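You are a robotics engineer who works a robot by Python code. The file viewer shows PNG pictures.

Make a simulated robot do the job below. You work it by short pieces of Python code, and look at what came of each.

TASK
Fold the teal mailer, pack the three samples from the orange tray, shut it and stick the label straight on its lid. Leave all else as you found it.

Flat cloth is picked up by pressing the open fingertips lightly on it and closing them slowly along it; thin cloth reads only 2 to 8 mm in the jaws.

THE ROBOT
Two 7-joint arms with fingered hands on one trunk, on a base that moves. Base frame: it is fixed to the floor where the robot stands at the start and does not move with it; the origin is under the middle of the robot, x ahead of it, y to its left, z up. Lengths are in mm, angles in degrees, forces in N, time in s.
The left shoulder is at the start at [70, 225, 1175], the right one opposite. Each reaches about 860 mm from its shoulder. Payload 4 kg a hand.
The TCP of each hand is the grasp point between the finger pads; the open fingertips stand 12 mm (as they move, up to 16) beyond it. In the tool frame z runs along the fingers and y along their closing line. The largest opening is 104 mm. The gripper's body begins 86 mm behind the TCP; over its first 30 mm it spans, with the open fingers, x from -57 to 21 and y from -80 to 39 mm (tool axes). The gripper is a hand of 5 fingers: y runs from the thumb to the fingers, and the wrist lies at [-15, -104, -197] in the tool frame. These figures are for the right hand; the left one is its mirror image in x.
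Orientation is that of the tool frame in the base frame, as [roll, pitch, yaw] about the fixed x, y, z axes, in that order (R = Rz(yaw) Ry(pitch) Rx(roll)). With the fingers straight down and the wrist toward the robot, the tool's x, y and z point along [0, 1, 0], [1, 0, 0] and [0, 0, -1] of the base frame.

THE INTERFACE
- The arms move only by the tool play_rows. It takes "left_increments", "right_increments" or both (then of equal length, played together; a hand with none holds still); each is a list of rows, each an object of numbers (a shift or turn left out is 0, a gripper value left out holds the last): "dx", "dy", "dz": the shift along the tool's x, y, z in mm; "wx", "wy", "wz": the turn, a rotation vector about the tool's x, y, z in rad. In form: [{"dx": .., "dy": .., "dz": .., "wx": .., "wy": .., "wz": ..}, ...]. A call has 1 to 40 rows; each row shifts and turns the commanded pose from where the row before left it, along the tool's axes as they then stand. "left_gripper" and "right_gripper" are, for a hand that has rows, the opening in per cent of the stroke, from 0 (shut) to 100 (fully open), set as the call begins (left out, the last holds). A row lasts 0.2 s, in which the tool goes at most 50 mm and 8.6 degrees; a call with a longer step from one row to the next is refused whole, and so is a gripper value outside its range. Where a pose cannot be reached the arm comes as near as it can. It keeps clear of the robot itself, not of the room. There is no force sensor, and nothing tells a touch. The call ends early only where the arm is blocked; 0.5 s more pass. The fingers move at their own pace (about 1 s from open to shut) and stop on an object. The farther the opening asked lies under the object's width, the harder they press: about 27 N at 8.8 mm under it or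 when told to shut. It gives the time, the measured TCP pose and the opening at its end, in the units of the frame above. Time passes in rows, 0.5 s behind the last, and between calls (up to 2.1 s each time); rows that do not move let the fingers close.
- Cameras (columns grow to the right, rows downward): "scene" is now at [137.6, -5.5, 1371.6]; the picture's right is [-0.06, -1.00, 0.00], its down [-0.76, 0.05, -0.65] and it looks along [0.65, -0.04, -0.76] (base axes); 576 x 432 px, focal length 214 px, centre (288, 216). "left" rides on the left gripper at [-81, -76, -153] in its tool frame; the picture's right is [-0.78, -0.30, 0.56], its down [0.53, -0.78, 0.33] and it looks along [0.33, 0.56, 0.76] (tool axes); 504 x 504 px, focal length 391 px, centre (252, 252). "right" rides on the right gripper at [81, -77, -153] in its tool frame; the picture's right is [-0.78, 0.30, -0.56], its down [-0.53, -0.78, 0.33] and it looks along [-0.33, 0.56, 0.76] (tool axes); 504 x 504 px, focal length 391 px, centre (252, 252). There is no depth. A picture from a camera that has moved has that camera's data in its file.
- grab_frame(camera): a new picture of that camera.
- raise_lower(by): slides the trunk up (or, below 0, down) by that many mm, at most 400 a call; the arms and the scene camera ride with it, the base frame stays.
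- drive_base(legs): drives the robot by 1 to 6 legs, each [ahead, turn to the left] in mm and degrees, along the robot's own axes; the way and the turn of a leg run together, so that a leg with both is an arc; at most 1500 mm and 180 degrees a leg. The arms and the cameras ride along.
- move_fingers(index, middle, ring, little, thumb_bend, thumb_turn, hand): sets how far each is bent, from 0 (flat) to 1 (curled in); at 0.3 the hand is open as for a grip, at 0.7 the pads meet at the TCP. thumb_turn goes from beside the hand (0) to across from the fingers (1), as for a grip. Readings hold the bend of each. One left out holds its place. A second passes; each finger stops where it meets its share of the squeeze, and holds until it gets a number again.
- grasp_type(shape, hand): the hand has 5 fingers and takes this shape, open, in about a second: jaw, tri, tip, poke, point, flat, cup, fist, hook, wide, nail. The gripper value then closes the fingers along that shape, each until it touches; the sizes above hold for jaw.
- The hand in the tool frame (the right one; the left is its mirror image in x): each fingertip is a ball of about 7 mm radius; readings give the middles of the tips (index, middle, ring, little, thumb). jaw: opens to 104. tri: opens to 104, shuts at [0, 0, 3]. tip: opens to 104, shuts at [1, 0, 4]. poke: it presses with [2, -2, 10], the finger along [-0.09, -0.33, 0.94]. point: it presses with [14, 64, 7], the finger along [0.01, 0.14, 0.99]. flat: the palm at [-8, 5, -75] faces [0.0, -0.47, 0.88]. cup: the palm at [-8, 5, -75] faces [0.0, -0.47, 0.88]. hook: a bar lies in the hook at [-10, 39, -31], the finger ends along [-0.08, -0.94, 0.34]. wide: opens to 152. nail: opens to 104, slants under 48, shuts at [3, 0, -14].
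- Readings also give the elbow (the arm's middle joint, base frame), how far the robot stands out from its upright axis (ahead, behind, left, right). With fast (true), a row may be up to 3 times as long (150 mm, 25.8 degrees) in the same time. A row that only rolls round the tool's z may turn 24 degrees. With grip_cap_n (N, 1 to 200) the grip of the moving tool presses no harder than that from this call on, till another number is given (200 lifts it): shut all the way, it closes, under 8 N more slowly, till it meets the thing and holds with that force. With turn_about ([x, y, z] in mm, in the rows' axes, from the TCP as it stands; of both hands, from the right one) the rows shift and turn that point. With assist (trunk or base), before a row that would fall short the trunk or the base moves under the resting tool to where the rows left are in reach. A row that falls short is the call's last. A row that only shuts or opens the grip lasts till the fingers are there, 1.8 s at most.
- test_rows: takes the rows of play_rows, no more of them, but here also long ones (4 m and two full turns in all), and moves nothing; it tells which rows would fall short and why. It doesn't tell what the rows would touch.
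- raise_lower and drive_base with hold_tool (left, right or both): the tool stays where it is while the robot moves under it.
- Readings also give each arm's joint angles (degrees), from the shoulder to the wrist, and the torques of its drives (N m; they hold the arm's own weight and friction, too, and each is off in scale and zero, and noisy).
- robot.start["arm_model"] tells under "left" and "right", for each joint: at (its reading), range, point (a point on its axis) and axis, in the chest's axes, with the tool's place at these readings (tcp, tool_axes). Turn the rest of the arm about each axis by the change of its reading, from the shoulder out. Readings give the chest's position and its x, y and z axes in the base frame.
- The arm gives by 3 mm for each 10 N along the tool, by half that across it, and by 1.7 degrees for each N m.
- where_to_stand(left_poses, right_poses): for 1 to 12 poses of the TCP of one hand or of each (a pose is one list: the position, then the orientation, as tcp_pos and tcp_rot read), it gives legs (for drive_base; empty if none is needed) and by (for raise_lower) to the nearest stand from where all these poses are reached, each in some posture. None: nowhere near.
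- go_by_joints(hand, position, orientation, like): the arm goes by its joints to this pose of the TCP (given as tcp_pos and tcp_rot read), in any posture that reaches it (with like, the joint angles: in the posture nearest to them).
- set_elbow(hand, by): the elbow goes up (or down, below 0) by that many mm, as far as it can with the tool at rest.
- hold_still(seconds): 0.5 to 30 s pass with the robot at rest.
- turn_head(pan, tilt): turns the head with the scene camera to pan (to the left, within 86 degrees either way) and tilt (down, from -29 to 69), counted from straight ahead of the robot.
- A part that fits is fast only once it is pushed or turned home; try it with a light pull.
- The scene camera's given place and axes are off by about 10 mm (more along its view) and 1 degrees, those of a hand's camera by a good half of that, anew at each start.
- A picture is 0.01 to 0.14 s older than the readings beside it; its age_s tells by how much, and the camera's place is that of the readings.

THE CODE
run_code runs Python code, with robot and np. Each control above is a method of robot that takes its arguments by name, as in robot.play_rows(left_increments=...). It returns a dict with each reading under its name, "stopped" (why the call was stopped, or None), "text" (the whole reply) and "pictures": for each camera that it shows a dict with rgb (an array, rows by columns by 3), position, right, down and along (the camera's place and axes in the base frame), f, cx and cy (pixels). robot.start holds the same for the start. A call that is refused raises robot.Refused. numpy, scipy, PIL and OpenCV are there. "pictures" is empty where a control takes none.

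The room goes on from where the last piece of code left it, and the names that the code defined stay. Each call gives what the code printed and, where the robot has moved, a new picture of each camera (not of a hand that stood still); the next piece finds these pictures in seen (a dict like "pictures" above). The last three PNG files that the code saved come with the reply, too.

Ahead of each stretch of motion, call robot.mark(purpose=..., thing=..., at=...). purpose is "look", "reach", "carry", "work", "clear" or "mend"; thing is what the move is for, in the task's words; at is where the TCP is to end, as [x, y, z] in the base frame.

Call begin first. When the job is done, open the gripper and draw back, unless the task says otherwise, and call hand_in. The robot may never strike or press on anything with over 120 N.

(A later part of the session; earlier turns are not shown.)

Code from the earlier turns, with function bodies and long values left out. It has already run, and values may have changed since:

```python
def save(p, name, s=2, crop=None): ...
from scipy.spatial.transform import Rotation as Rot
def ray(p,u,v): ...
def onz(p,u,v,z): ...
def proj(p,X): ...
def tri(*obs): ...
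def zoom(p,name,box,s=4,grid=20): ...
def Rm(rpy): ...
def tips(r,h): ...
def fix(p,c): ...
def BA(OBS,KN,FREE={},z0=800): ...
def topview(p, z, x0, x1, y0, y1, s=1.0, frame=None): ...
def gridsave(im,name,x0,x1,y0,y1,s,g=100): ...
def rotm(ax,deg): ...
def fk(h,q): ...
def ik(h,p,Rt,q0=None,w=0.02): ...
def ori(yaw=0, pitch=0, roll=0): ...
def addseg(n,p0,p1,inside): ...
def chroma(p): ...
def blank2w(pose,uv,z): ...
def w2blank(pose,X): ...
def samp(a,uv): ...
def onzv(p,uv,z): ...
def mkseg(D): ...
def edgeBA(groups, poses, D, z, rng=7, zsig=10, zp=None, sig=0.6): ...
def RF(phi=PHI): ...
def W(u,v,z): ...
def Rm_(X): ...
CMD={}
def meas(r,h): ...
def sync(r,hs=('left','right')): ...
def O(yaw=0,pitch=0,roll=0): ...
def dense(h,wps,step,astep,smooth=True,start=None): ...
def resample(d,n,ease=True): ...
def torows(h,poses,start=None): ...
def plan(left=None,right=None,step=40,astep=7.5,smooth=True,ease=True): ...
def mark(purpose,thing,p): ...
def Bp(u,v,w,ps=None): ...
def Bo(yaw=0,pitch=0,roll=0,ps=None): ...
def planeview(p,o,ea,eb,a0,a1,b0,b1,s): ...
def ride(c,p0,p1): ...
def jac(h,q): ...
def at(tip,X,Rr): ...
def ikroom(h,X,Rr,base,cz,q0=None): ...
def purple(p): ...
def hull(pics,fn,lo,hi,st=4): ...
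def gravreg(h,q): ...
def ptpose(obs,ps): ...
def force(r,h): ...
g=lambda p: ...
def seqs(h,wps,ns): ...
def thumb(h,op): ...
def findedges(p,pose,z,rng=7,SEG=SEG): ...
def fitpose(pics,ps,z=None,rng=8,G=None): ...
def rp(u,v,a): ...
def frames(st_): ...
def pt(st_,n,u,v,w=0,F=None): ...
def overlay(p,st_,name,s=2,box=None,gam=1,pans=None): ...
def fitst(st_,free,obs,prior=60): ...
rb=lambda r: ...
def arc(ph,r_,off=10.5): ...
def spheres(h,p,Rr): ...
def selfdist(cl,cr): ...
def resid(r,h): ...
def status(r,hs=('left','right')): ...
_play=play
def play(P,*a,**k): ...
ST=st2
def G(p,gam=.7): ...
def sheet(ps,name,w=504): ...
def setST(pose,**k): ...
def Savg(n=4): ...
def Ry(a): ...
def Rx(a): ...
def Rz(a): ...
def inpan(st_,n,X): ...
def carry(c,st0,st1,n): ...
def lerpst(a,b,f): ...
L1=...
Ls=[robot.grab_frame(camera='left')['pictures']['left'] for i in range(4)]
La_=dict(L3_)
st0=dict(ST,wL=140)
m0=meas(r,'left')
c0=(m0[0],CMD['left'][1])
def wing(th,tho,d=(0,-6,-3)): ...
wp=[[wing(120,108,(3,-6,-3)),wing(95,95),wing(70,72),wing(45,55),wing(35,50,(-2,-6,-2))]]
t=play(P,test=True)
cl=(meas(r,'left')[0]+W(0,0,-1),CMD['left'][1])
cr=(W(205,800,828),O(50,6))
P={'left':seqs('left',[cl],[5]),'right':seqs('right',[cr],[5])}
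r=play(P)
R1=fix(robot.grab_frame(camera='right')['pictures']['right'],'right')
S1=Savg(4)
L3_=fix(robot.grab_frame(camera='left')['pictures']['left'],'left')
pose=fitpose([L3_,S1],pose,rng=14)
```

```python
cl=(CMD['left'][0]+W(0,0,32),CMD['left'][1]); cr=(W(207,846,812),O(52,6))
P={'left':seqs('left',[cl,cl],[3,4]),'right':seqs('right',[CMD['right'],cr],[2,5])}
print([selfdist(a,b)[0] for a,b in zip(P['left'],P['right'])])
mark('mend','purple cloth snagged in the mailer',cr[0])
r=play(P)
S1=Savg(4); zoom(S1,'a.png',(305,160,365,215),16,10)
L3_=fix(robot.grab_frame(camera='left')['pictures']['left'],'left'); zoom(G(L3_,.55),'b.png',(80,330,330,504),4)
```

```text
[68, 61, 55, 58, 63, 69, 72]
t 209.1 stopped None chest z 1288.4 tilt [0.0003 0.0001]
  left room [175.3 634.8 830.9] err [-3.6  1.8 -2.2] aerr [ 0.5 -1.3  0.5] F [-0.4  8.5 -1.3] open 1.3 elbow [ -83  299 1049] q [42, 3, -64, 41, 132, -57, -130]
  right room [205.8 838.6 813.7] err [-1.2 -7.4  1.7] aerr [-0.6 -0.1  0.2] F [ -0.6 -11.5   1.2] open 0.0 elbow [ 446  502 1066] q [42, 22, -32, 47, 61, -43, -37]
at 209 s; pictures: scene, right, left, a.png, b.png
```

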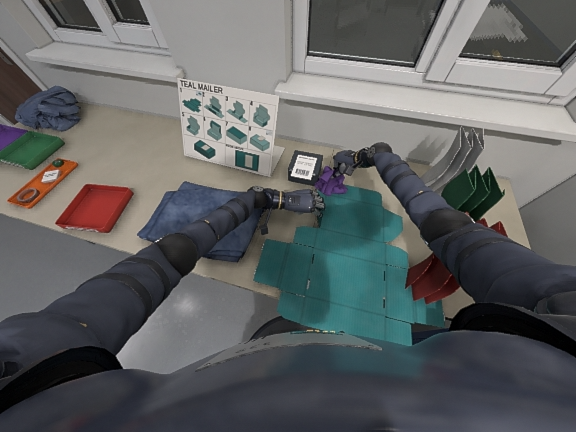

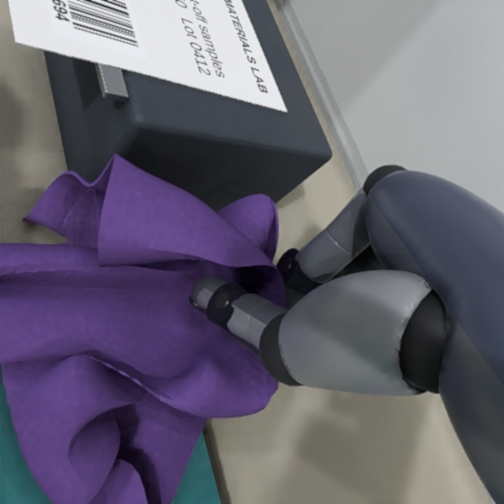

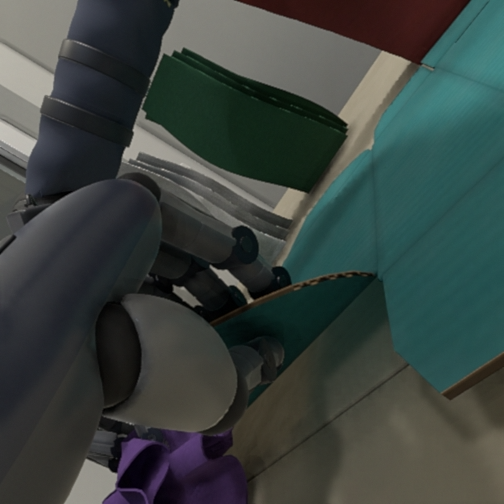

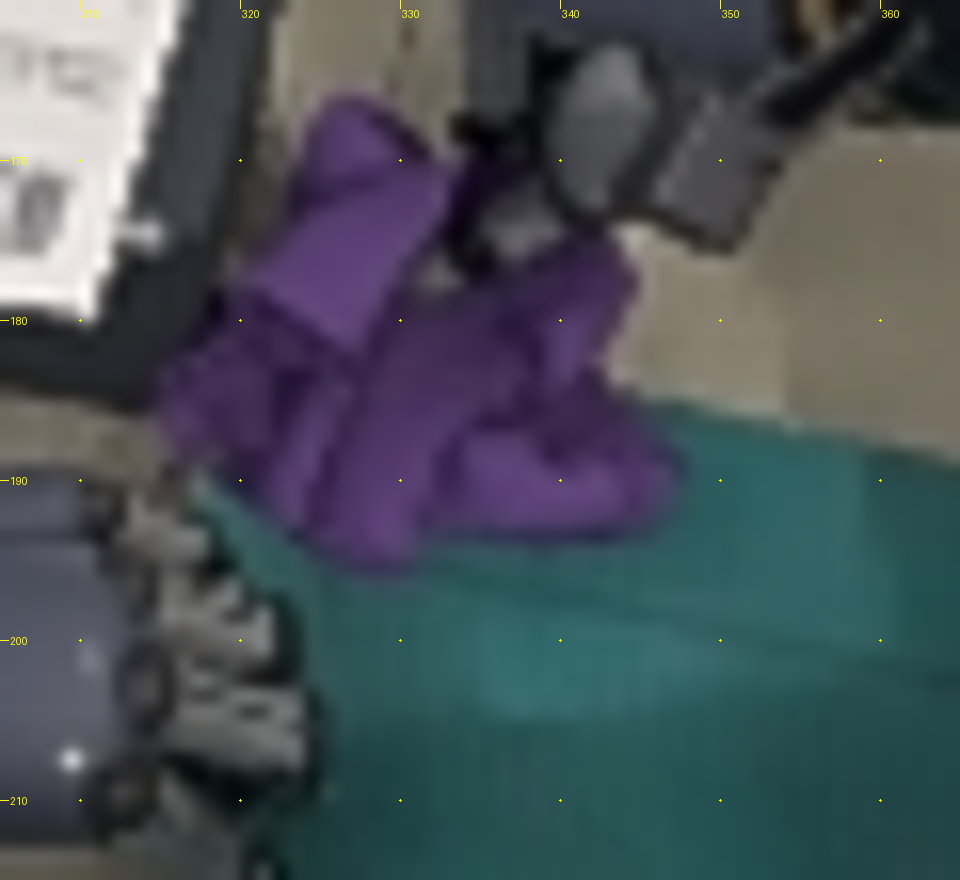

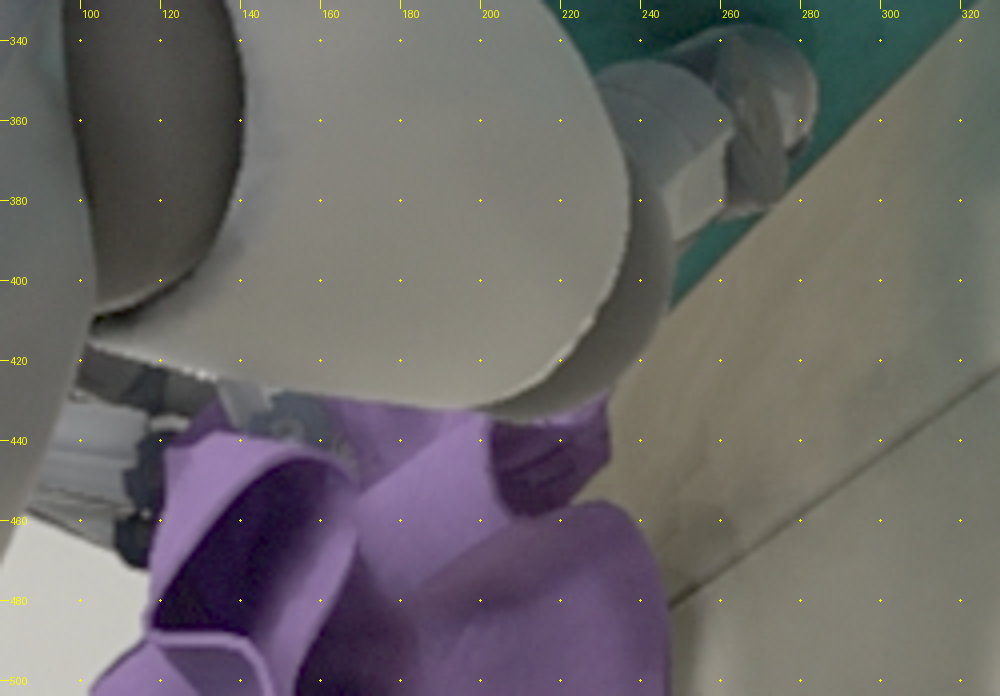

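```python
cr=(W(212,778,888),O(30,8))
P={'right':seqs('right',[[(W(209,815,845),O(44,7)),cr]],[7])}
print([selfdist(CMD['left'],b)[0] for b in P['right']])
r=play(P)
R1=fix(robot.grab_frame(camera='right')['pictures']['right'],'right'); S1=Savg(4)
zoom(G(R1),'a.png',(0,230,270,504),4)
L3_=fix(robot.grab_frame(camera='left')['pictures']['left'],'left'); zoom(G(L3_,.55),'b.png',(80,330,330,504),4)
```

```text
[70, 68, 65, 64, 66, 72, 75]
t 211.7 stopped None chest z 1288.4 tilt [0.0002 0.0001]
  right room [211.9 775.  889.3] err [-0.1 -3.   1.3] aerr [ 0.1 -0.2 -0.2] F [0.1 0.1 0. ] open 0.0 elbow [ 500  442 1025] q [25, 27, -26, 90, 22, -58, 18]
at 213 s; pictures: scene, right, left, a.png, b.png
```

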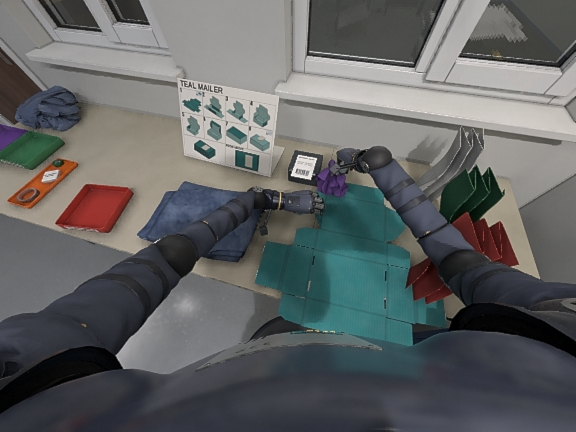

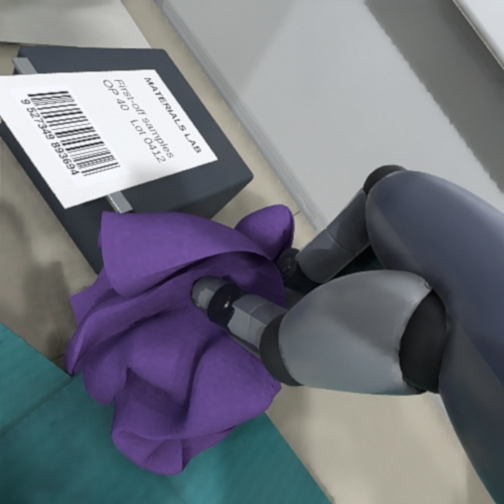

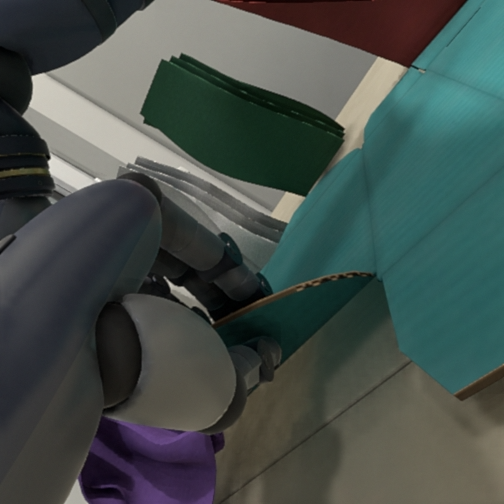

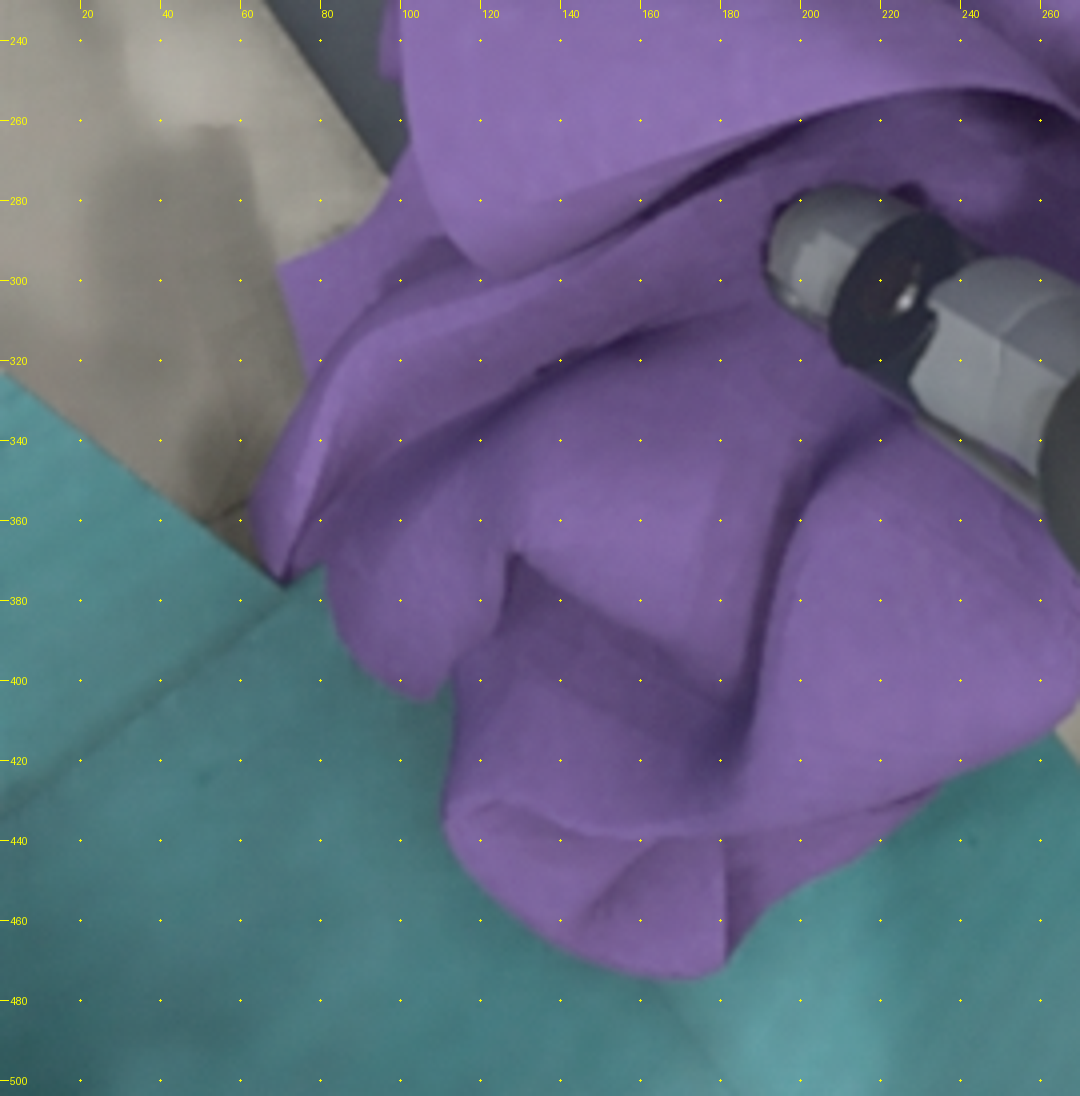

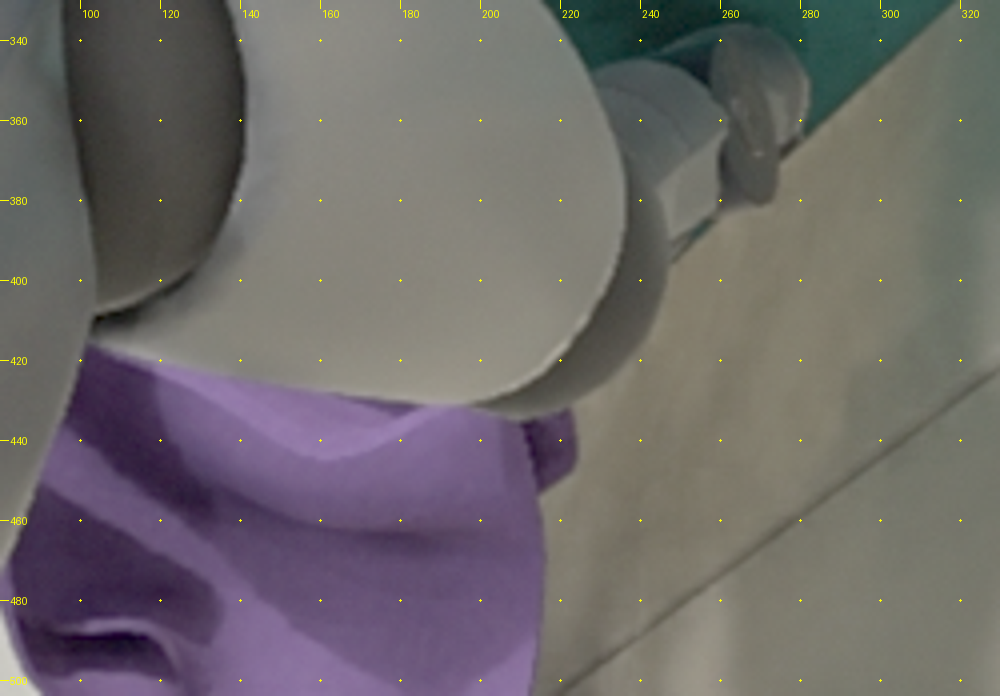

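```python
cr=(W(214,768,925),O(28,8))
r=play({'right':seqs('right',[cr],[3])}); status(r,['left'])
R1=fix(robot.grab_frame(camera='right')['pictures']['right'],'right'); S1=Savg(4)
zoom(G(R1),'a.png',(0,230,270,504),4); zoom(S1,'c.png',(305,160,365,215),16,10)
L3_=fix(robot.grab_frame(camera='left')['pictures']['left'],'left'); zoom(G(L3_,.55),'b.png',(80,330,330,504),4)
```

```text
t 216.9 stopped None chest z 1288.4 tilt [0.0002 0.0002]
  right room [210.6 764.3 924.8] err [-3.4 -3.7 -0.2] aerr [ 0.1 -0.3 -0.1] F [ 0.1 -0.6 -2.8] open 0.0 elbow [ 501  445 1029] q [25, 28, -25, 96, 20, -66, 21]
t 216.9 stopped None chest z 1288.4 tilt [0.0002 0.0002]
  left room [175.4 630.4 832.9] err [-3.5 -2.6 -0.2] aerr [ 0.6 -1.5  0.2] F [-0.5  0.8  2.6] open 1.2 elbow [ -81  299 1049] q [42, 4, -64, 42, 132, -57, -130]
at 219 s; pictures: scene, right, a.png, c.png, b.png
```

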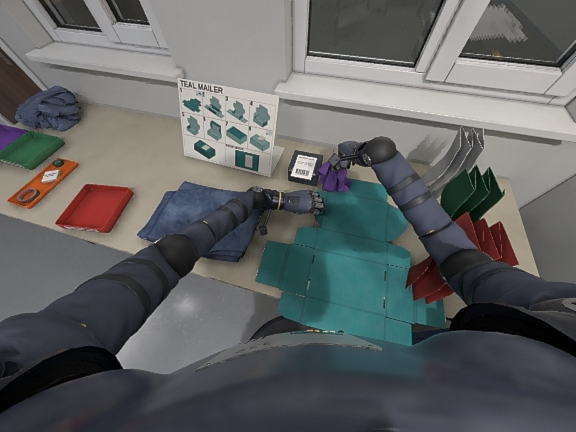

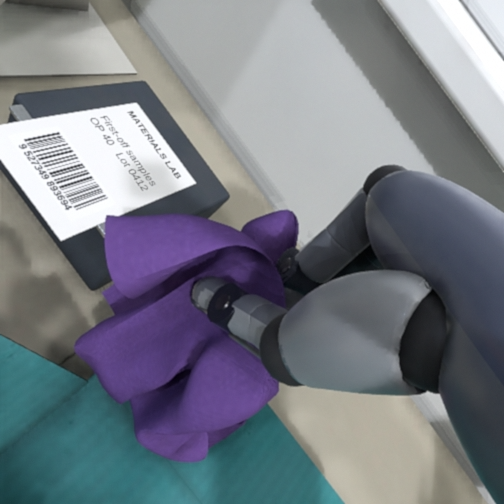

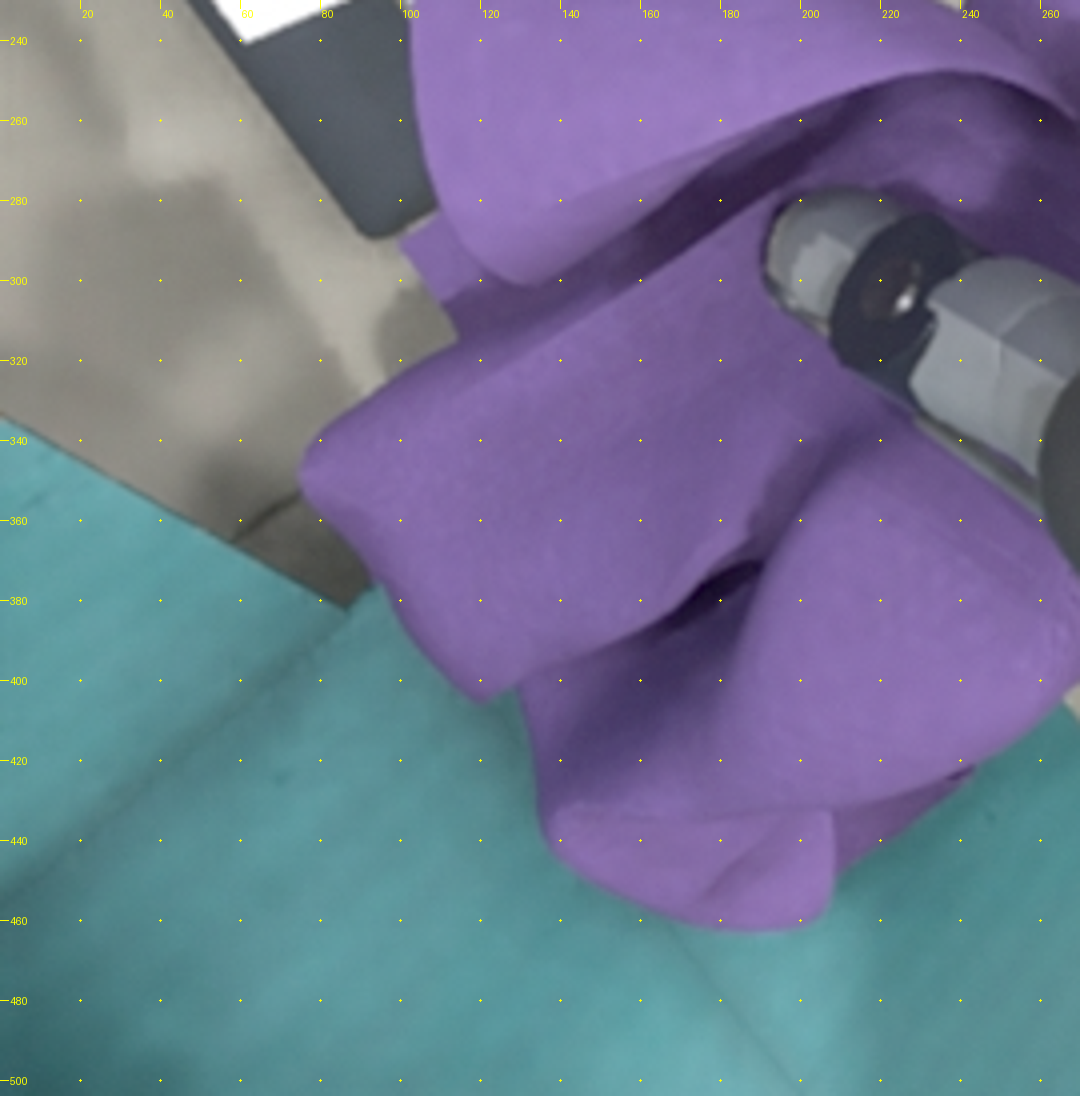

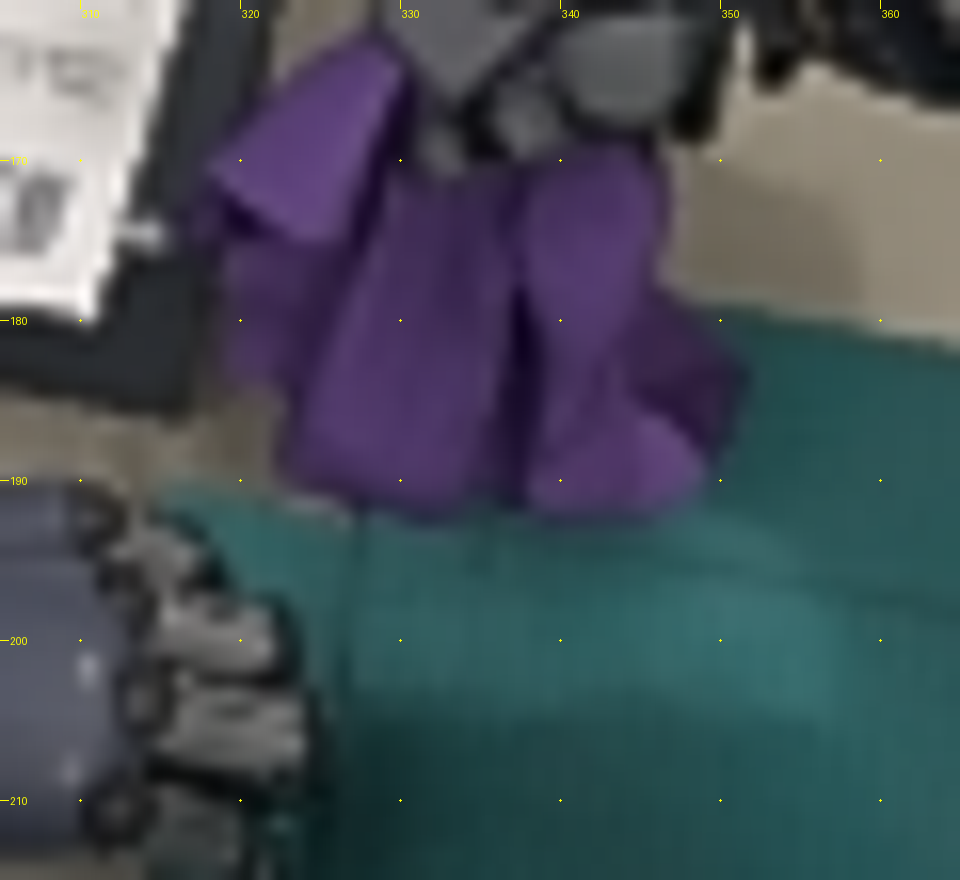

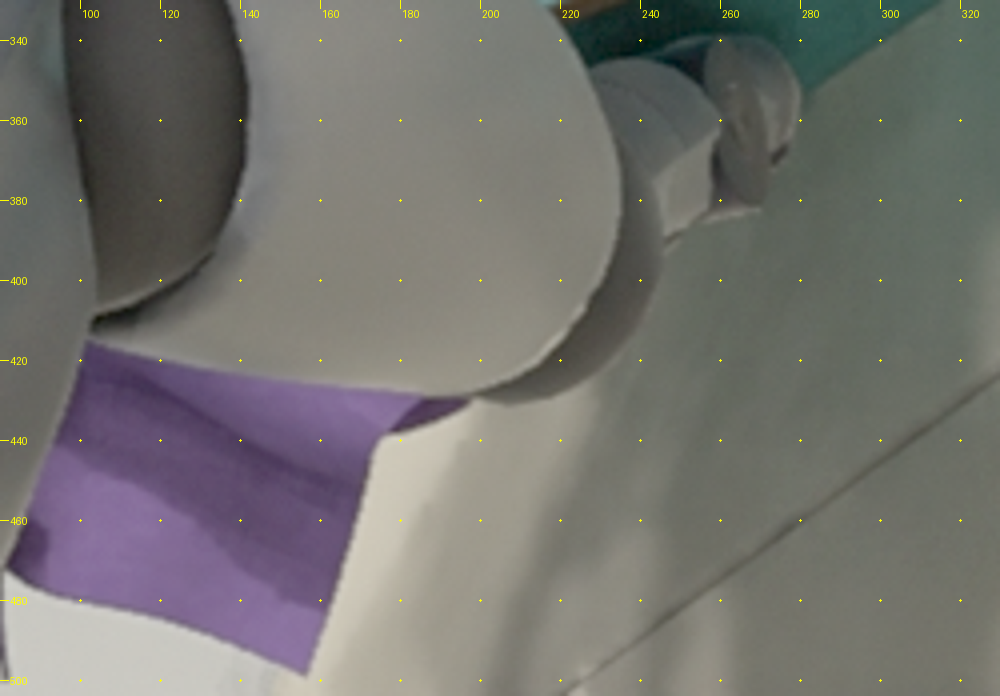

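```python
obs=[(R1,('lid',-110.5,297),(87,381)),(L3_,('lid',-110.5,157),(376,275)),(S1,('lid',-110.5,297),(327.5,193))]
pose=fitpose([S1],pose,rng=14); 
zc=CMD['left'][1][:,2]
l1=(meas(r,'left')[0]-48*zc,CMD['left'][1]); Rl=O(-38,22,12)
l2=(W(195,655,875),O(-60,30,18)); l3=(W(238,700,835),Rl)
cr=(W(208,775,880),O(28,8))
P={'left':seqs('left',[CMD['left'],[l1,l2,l3]],[2,10]),'right':seqs('right',[CMD['right'],cr,cr],[3,4,5])}
print([selfdist(a,b)[0] for a,b in zip(P['left'],P['right'])], selfdist((W(243,708,790),Rl),cr))
ikroom('left',W(243,708,775),Rl,rb(r),1288,q0=[50,0,-50,40,60,-40,-50])
t=play(P,test=True)
```

```text
pose room [315.4 437.5] rel 2.0 n [59] rms 0.65
[96, 96, 97, 89, 69, 42, 24, 20, 19, 3, 5, -3] (20, 'litMCP', 'thMCP')
left [ 36. -15. -60.  37.  42. -11. -33.] 0.0 elbow [  27.  305. 1039.] wrist [150. 564. 919.]
12 rows: every row is in reach
left fingertips at the last pose, as now bent (base frame): [[718.0, 167.0, 831.0], [721.0, 184.0, 834.0], [721.0, 202.0, 843.0], [720.0, 214.0, 857.0], [709.0, 184.0, 831.0]]
right fingertips at the last pose, as now bent (base frame): [[755.0, 235.0, 881.0], [765.0, 224.0, 882.0], [786.0, 225.0, 882.0], [800.0, 218.0, 894.0], [741.0, 254.0, 884.0]]
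at 221 s; pictures: scene
```

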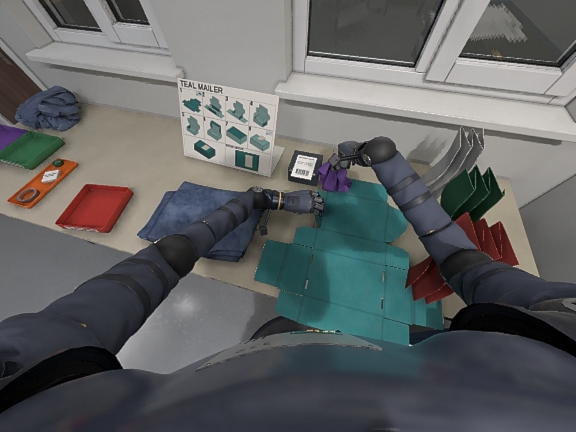

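```python
Xv=Bp(-90,306,0); print(Rm_(Xv))
for lo in [(-38,22,12),(-45,30,15),(-50,30,25),(-30,32,10),(-60,25,30)]:
    c=(Bp(-68,274,9),O(*lo)); print(lo,[selfdist(c,(Xv+W(*d),O(*ro))) for d,ro in [((0,45,85),(35,3)),((0,30,125),(30,5)),((5,45,85),(45,0))]],end=' ');ikroom('left',c[0]-[0,0,20],c[1],rb(r),1288,q0=[50,0,-50,40,60,-40,-50])
for d,ro in [((0,45,85),(35,3)),((0,30,125),(30,5))]: ikroom('right',Xv+W(*d),O(*ro),rb(r),1288)
```

```text
[214.83434025 740.15133467 781.        ]
(-38, 22, 12) [(23, 'litMCP', 'thMCP'), (31, 'litMCP', 'tip'), (31, 'ringPIP', 'tip')] left [ 37. -15. -62.  36.  48. -10. -36.] 0.0 elbow [  25.  309. 1042.] wrist [145. 565. 914.]
(-45, 30, 15) [(29, 'litMCP', 'thMCP'), (38, 'litMCP', 'tip'), (38, 'ringPIP', 'tip')] left [  33.  -18.  -39.   28.  102.  -21. -118.] 0.1 elbow [  43.  301. 1037.] wrist [116. 564. 889.]
(-50, 30, 25) [(31, 'litMCP', 'thMCP'), (47, 'litMCP', 'tip'), (40, 'litMCP', 'thMCP')] left [  32.  -19.  -37.   28.  103.  -23. -133.] 0.2 elbow [  46.  297. 1035.] wrist [116. 559. 884.]
(-30, 32, 10) [(34, 'ringPIP', 'tip'), (44, 'litMCP', 'tip'), (33, 'ringPIP', 'tip')] left [ 35. -13. -68.  35.  63.   6. -42.] 0.0 elbow [  20.  297. 1032.] wrist [145. 539. 883.]
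(-60, 25, 30) [(30, 'litMCP', 'thMCP'), (48, 'litMCP', 'thMCP'), (38, 'litMCP', 'thMCP')] left [  36.  -18.  -42.   26.  100.  -26. -133.] 0.2 elbow [  40.  311. 1046.] wrist [111. 573. 894.]
right [ 30.  27. -28.  80.  30. -57.   8.] 0.0 elbow [ 490.  461. 1037.] wrist [ 293.  700. 1057.]
right [ 28.  28. -27.  91.  24. -64.  18.] 0.0 elbow [ 501.  454. 1035.] wrist [ 288.  673. 1093.]
at 221 s; pictures: none, as the robot has not moved
```

```python
Rl=O(-42,27,15); cr=(Xv+W(2,48,88),O(38,2))
l1=(meas(r,'left')[0]-46*zc+W(0,-4,0),CMD['left'][1])
P1={'left':seqs('left',[CMD['left'],l1],[2,3])}
mark('mend','purple cloth snagged in the mailer',Bp(-66,274,8))
r=play(P1,lg=40,quiet=True)
P={'left':seqs('left',[[(W(185,612,868),O(-66,31,22)),(W(232,655,830),O(-48,28,17)),(Bp(-66,270,20),Rl)],(Bp(-66,274,6),Rl)],[8,2]),'right':seqs('right',[cr,cr],[4,6])}
d=[selfdist(a,b)[0] for a,b in zip(P['left'],P['right'])]; print(d)
t=play(P,test=True)
if 'short' not in t['text'] and min(d)>15:
    r=play(P,lg=0)
    S1=Savg(2); L3_=fix(robot.grab_frame(camera='left')['pictures']['left'],'left'); R1=fix(robot.grab_frame(camera='right')['pictures']['right'],'right')
    pose=fitpose([L3_,S1],pose,rng=14); setST(pose,wL=50); print(inpan(ST,'lid',tips(r,'left')).round(1))
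    overlay(R1,ST,'a.png',2,gam=.7); overlay(S1,ST,'b.png',4,(230,140,460,360))
```

```text
[81, 60, 52, 51, 56, 43, 35, 29, 31, 34]
10 rows: every row is in reach
left fingertips at the last pose, as now bent (base frame): [[748.0, 166.0, 794.0], [752.0, 182.0, 799.0], [752.0, 198.0, 806.0], [750.0, 210.0, 821.0], [701.0, 187.0, 771.0]]
right fingertips at the last pose, as now bent (base frame): [[771.0, 233.0, 870.0], [784.0, 224.0, 872.0], [804.0, 229.0, 871.0], [819.0, 225.0, 883.0], [755.0, 250.0, 873.0]]
Traceback (most recent call last):
  File "code125", line 11, in <module>
    r=play(P,lg=0)
  File "code74", line 9, in play
    r=_play(P,*a,**k)
  File "code17", line 52, in play
    r=robot.play_rows(**a,**kw)
Refused: row 2 steps farther than a row can; nothing moved
at 224 s; pictures: scene, left
```

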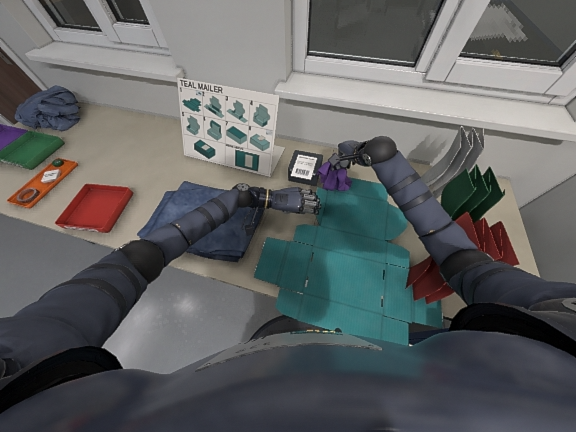

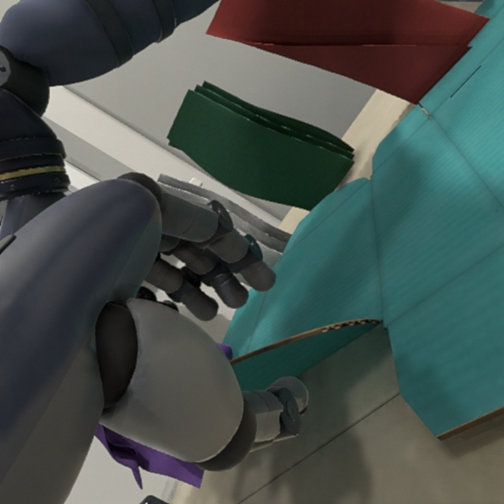

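```python
def split(P):
    n=len(next(iter(P.values()))); out={h:[] for h in P}; prev={h:CMD[h] for h in P}
    for i in range(n):
        k=1
        for h in P:
            a,b=prev[h],P[h][i]
            k=max(k,int(np.ceil(np.linalg.norm(b[0]-a[0])/49.5)),int(np.ceil(np.degrees(Rot.from_matrix(a[1].T@b[1]).magnitude())/8.5)))
        for h in P:
            a,b=prev[h],P[h][i]; rv=Rot.from_matrix(a[1].T@b[1]).as_rotvec()
            out[h]+=[(a[0]+(b[0]-a[0])*j/k,a[1]@Rot.from_rotvec(rv*j/k).as_matrix()) for j in range(1,k+1)]; prev[h]=b
    return out
def play(P,*a,**k):
    r=_play(P if k.get('fast') else split(P),*a,**k)
    if r.get('stopped') and not k.get('test'): sync(r); print('resynced')
    return r
def shots(n=2):
    global S1,L1,R1
    S1=Savg(n); L1=fix(robot.grab_frame(camera='left')['pictures']['left'],'left'); R1=fix(robot.grab_frame(camera='right')['pictures']['right'],'right')
shots()
st=dict(ST,u=310,v=440,a=0,pit=6,rol=1,z=0,wL=50)
overlay(S1,st,'b.png',4,(230,140,460,360)); overlay(L1,st,'a.png',2,gam=.7)
```

```text
at 225 s; pictures: b.png, a.png
```

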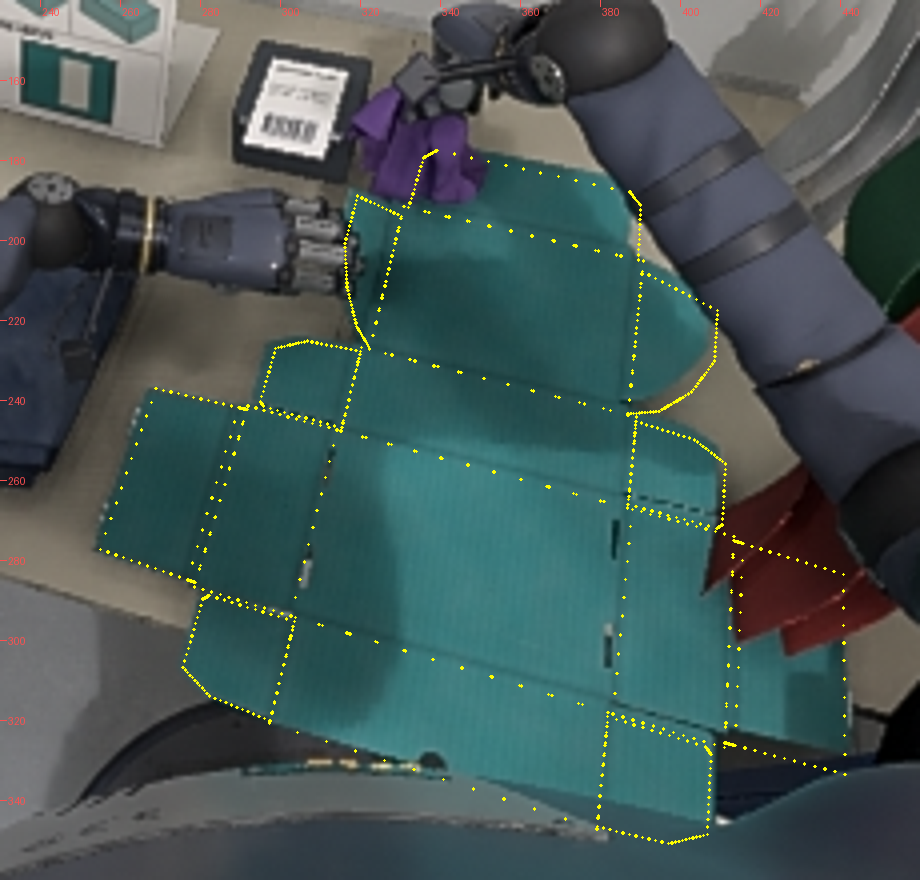

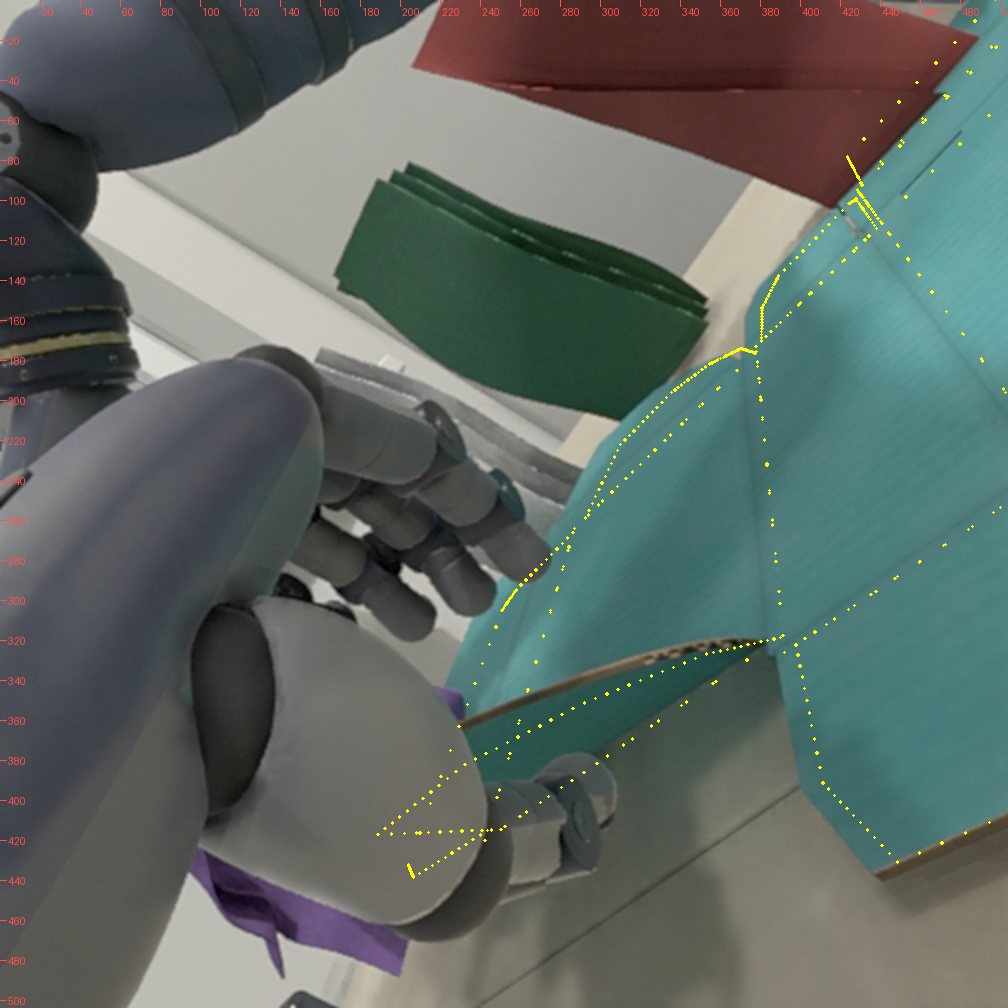

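```python
pose=rp(310,443,1); Xv=Bp(-90,306,0); cr=(Xv+W(2,48,88),O(38,2))
P={'left':seqs('left',[[(W(150,606,882),O(-84,36,28)),(W(190,612,868),O(-66,31,22)),(W(232,655,830),O(-48,28,17)),(Bp(-66,270,20),Rl)],(Bp(-66,274,6),Rl)],[11,2]),'right':seqs('right',[cr,cr],[3,10])}
d=[selfdist(a,b)[0] for a,b in zip(P['left'],P['right'])]; print(d)
t=play(P,test=True)
if 'short' not in t['text'] and min(d)>15:
    r=play({h:P[h][:3] for h in P},quiet=True)
    r=play({h:P[h][3:] for h in P},lg=0)
    shots()
    pose=fitpose([L1,S1],pose,rng=14); setST(pose,wL=55); print(inpan(ST,'lid',tips(r,'left')).round(1))
    overlay(R1,ST,'a.png',2,gam=.7); overlay(S1,ST,'b.png',4,(230,140,460,360))
```

```text
[79, 67, 59, 53, 51, 54, 61, 52, 42, 35, 30, 32, 35]
14 rows: every row is in reach
left fingertips at the last pose, as now bent (base frame): [[754.0, 170.0, 794.0], [757.0, 187.0, 799.0], [758.0, 202.0, 806.0], [756.0, 214.0, 821.0], [707.0, 191.0, 771.0]]
right fingertips at the last pose, as now bent (base frame): [[777.0, 237.0, 871.0], [790.0, 228.0, 873.0], [810.0, 233.0, 871.0], [825.0, 229.0, 883.0], [761.0, 254.0, 873.0]]
t 229.9 stopped None chest z 1287.0 tilt [-0.0011 -0.0007]
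  left room [239.9 716.7 793.4] err [0.7 0.9 6.4] aerr [ 0.7 -2.2  0.3] F [ 0.2  1.4 12.5] open 0.0 elbow [   1  312 1045] q [39, -11, -67, 38, 105, -7, -89]
  right room [218.1 793.3 871.8] err [ 1.5 -2.1  2.8] aerr [ 0.2  0.1 -0.3] F [ 0.1 -0.6  0.6] open 0.0 elbow [ 489  472 1043] q [32, 28, -28, 78, 35, -58, 3]
pose room [300.9 443.7] rel -3.26 n [24] rms 0.45
[[ -67.2  270.9    9.5]
 [ -82.7  280.6   13. ]
 [ -94.2  288.1   21.5]
 [-107.9  292.1   35.2]
 [ -76.   271.    12.9]]
at 231 s; pictures: scene, right, left, a.png, b.png
```

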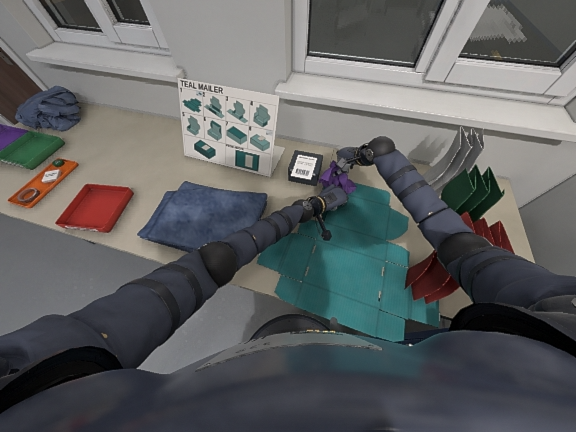

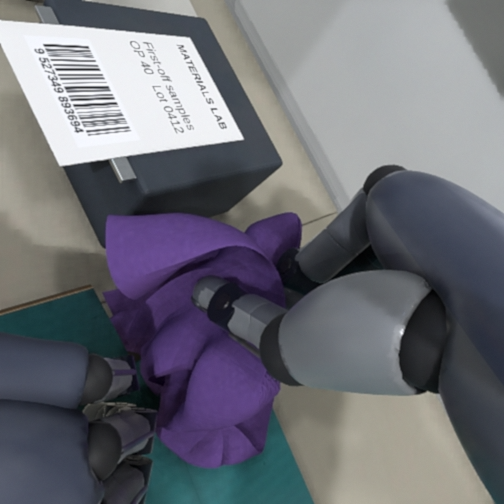

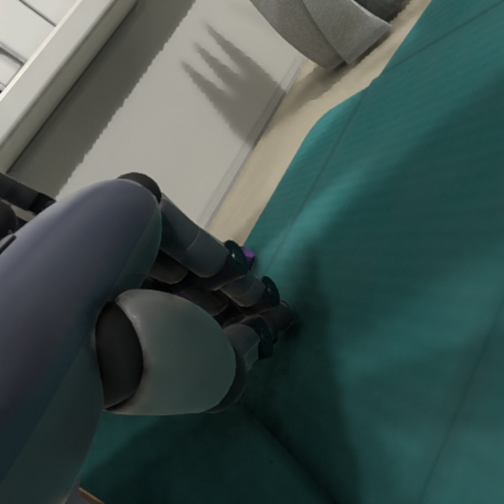

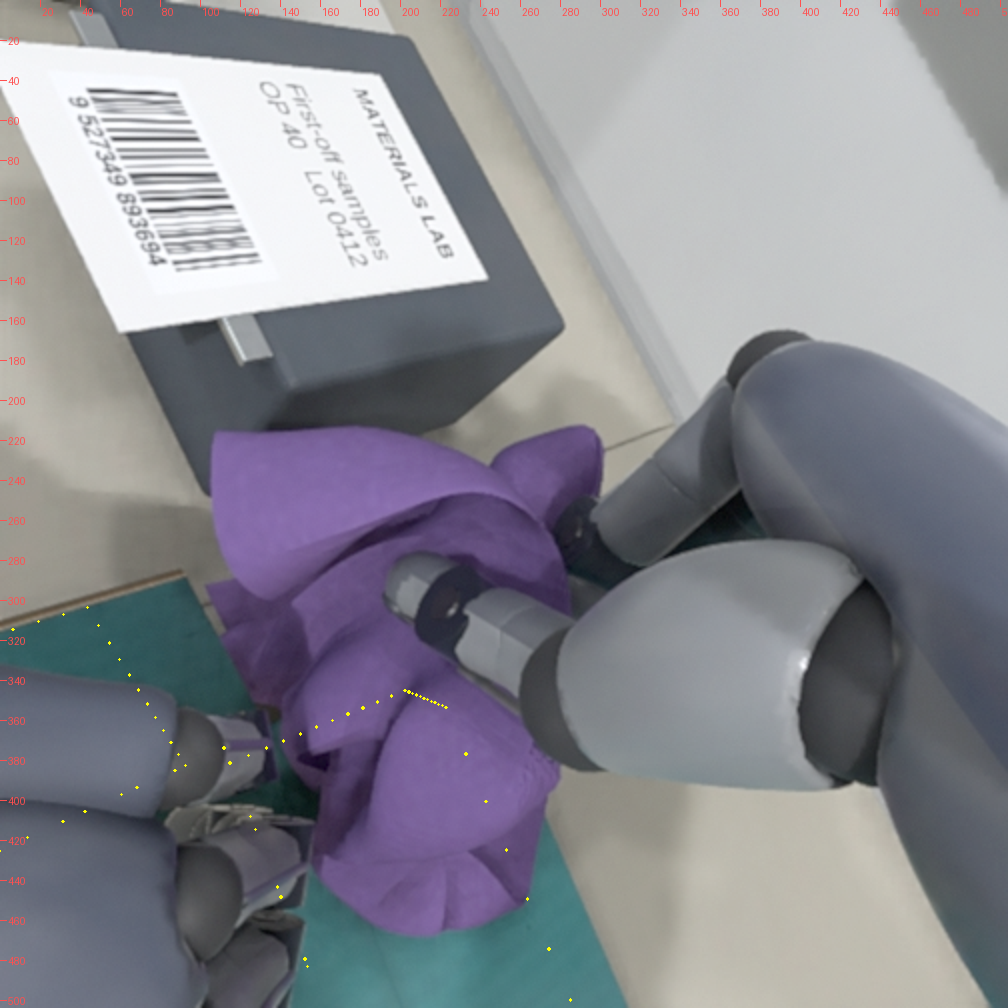

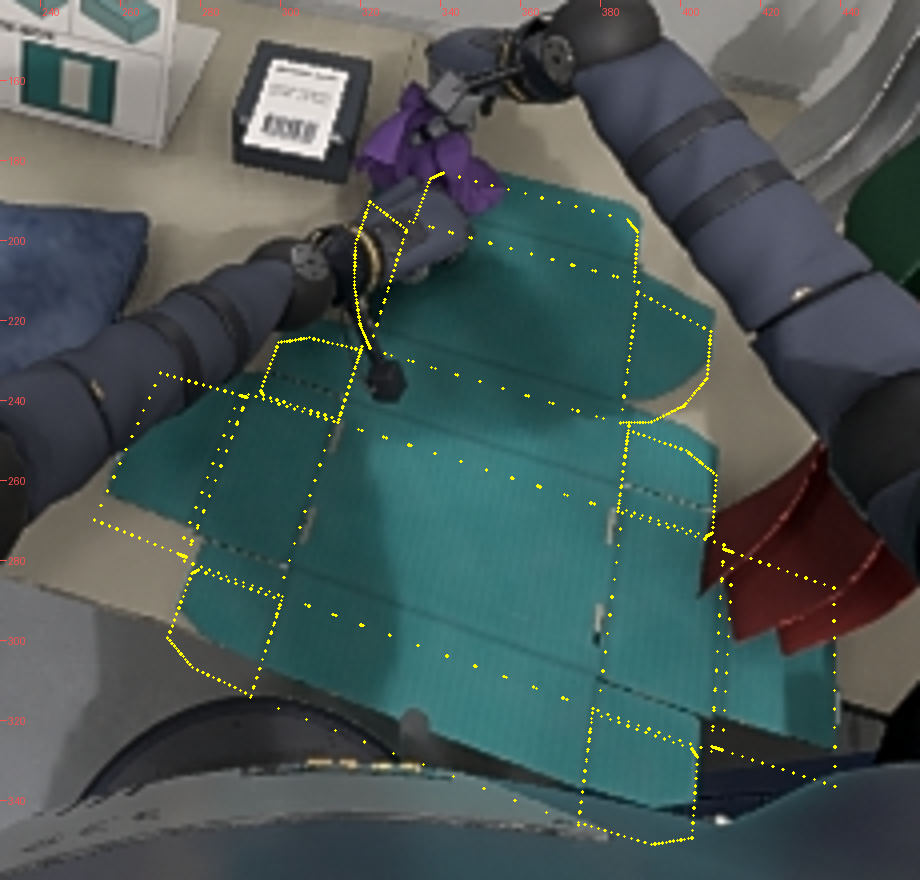

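```python
pose=fitpose([L1,S1],rp(305,468,-3),rng=14); setST(pose,wL=55); print(inpan(ST,'lid',tips(r,'left')).round(1))
Xv=Bp(-90,306,0); print(Rm_(Xv))
cl=(CMD['left'][0]+W(0,0,-14),CMD['left'][1])
c1=(Xv+W(-4,22,112),O(36,2)); c2=(Xv+W(-8,22,140),O(35,2))
print(selfdist(cl,c1)); ikroom('right',*c2,rb(r),1287)
r=play({'left':seqs('left',[cl,cl],[3,4]),'right':seqs('right',[c1,c2],[3,4])})
shots(); overlay(R1,ST,'a.png',2,gam=.7)
```

```text
pose room [302.1 467.3] rel -3.37 n [13, 72] rms 0.95
[[ -67.6  247.1    9.5]
 [ -83.   256.8   13. ]
 [ -94.5  264.3   21.5]
 [-108.2  268.2   35.2]
 [ -76.3  247.2   12.9]]
[230.26168358 778.07564155 781.        ]
(59, 'litMCP', 'tip')
right [ 35.  29. -28.  83.  35. -65.   8.] 0.0 elbow [ 496.  485. 1059.] wrist [ 298.  718. 1114.]
t 237.1 stopped None chest z 1287.6 tilt [-0.0031 -0.0013]
  left room [242.9 715.9 791.4] err [ 3.7  0.1 18.4] aerr [ 1.4 -3.2 -0. ] F [-2.4  4.6 28.2] open 0.0 elbow [   8  320 1053] q [41, -12, -74, 34, 154, -7, -130]
  right room [220.5 797.8 919.5] err [-1.7 -2.2 -1.5] aerr [ 0.1 -0.   0. ] F [ 0.   0.1 -0.5] open 0.0 elbow [ 493  481 1054] q [34, 29, -27, 83, 34, -65, 8]
at 237 s; pictures: scene, right, left, a.png
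```

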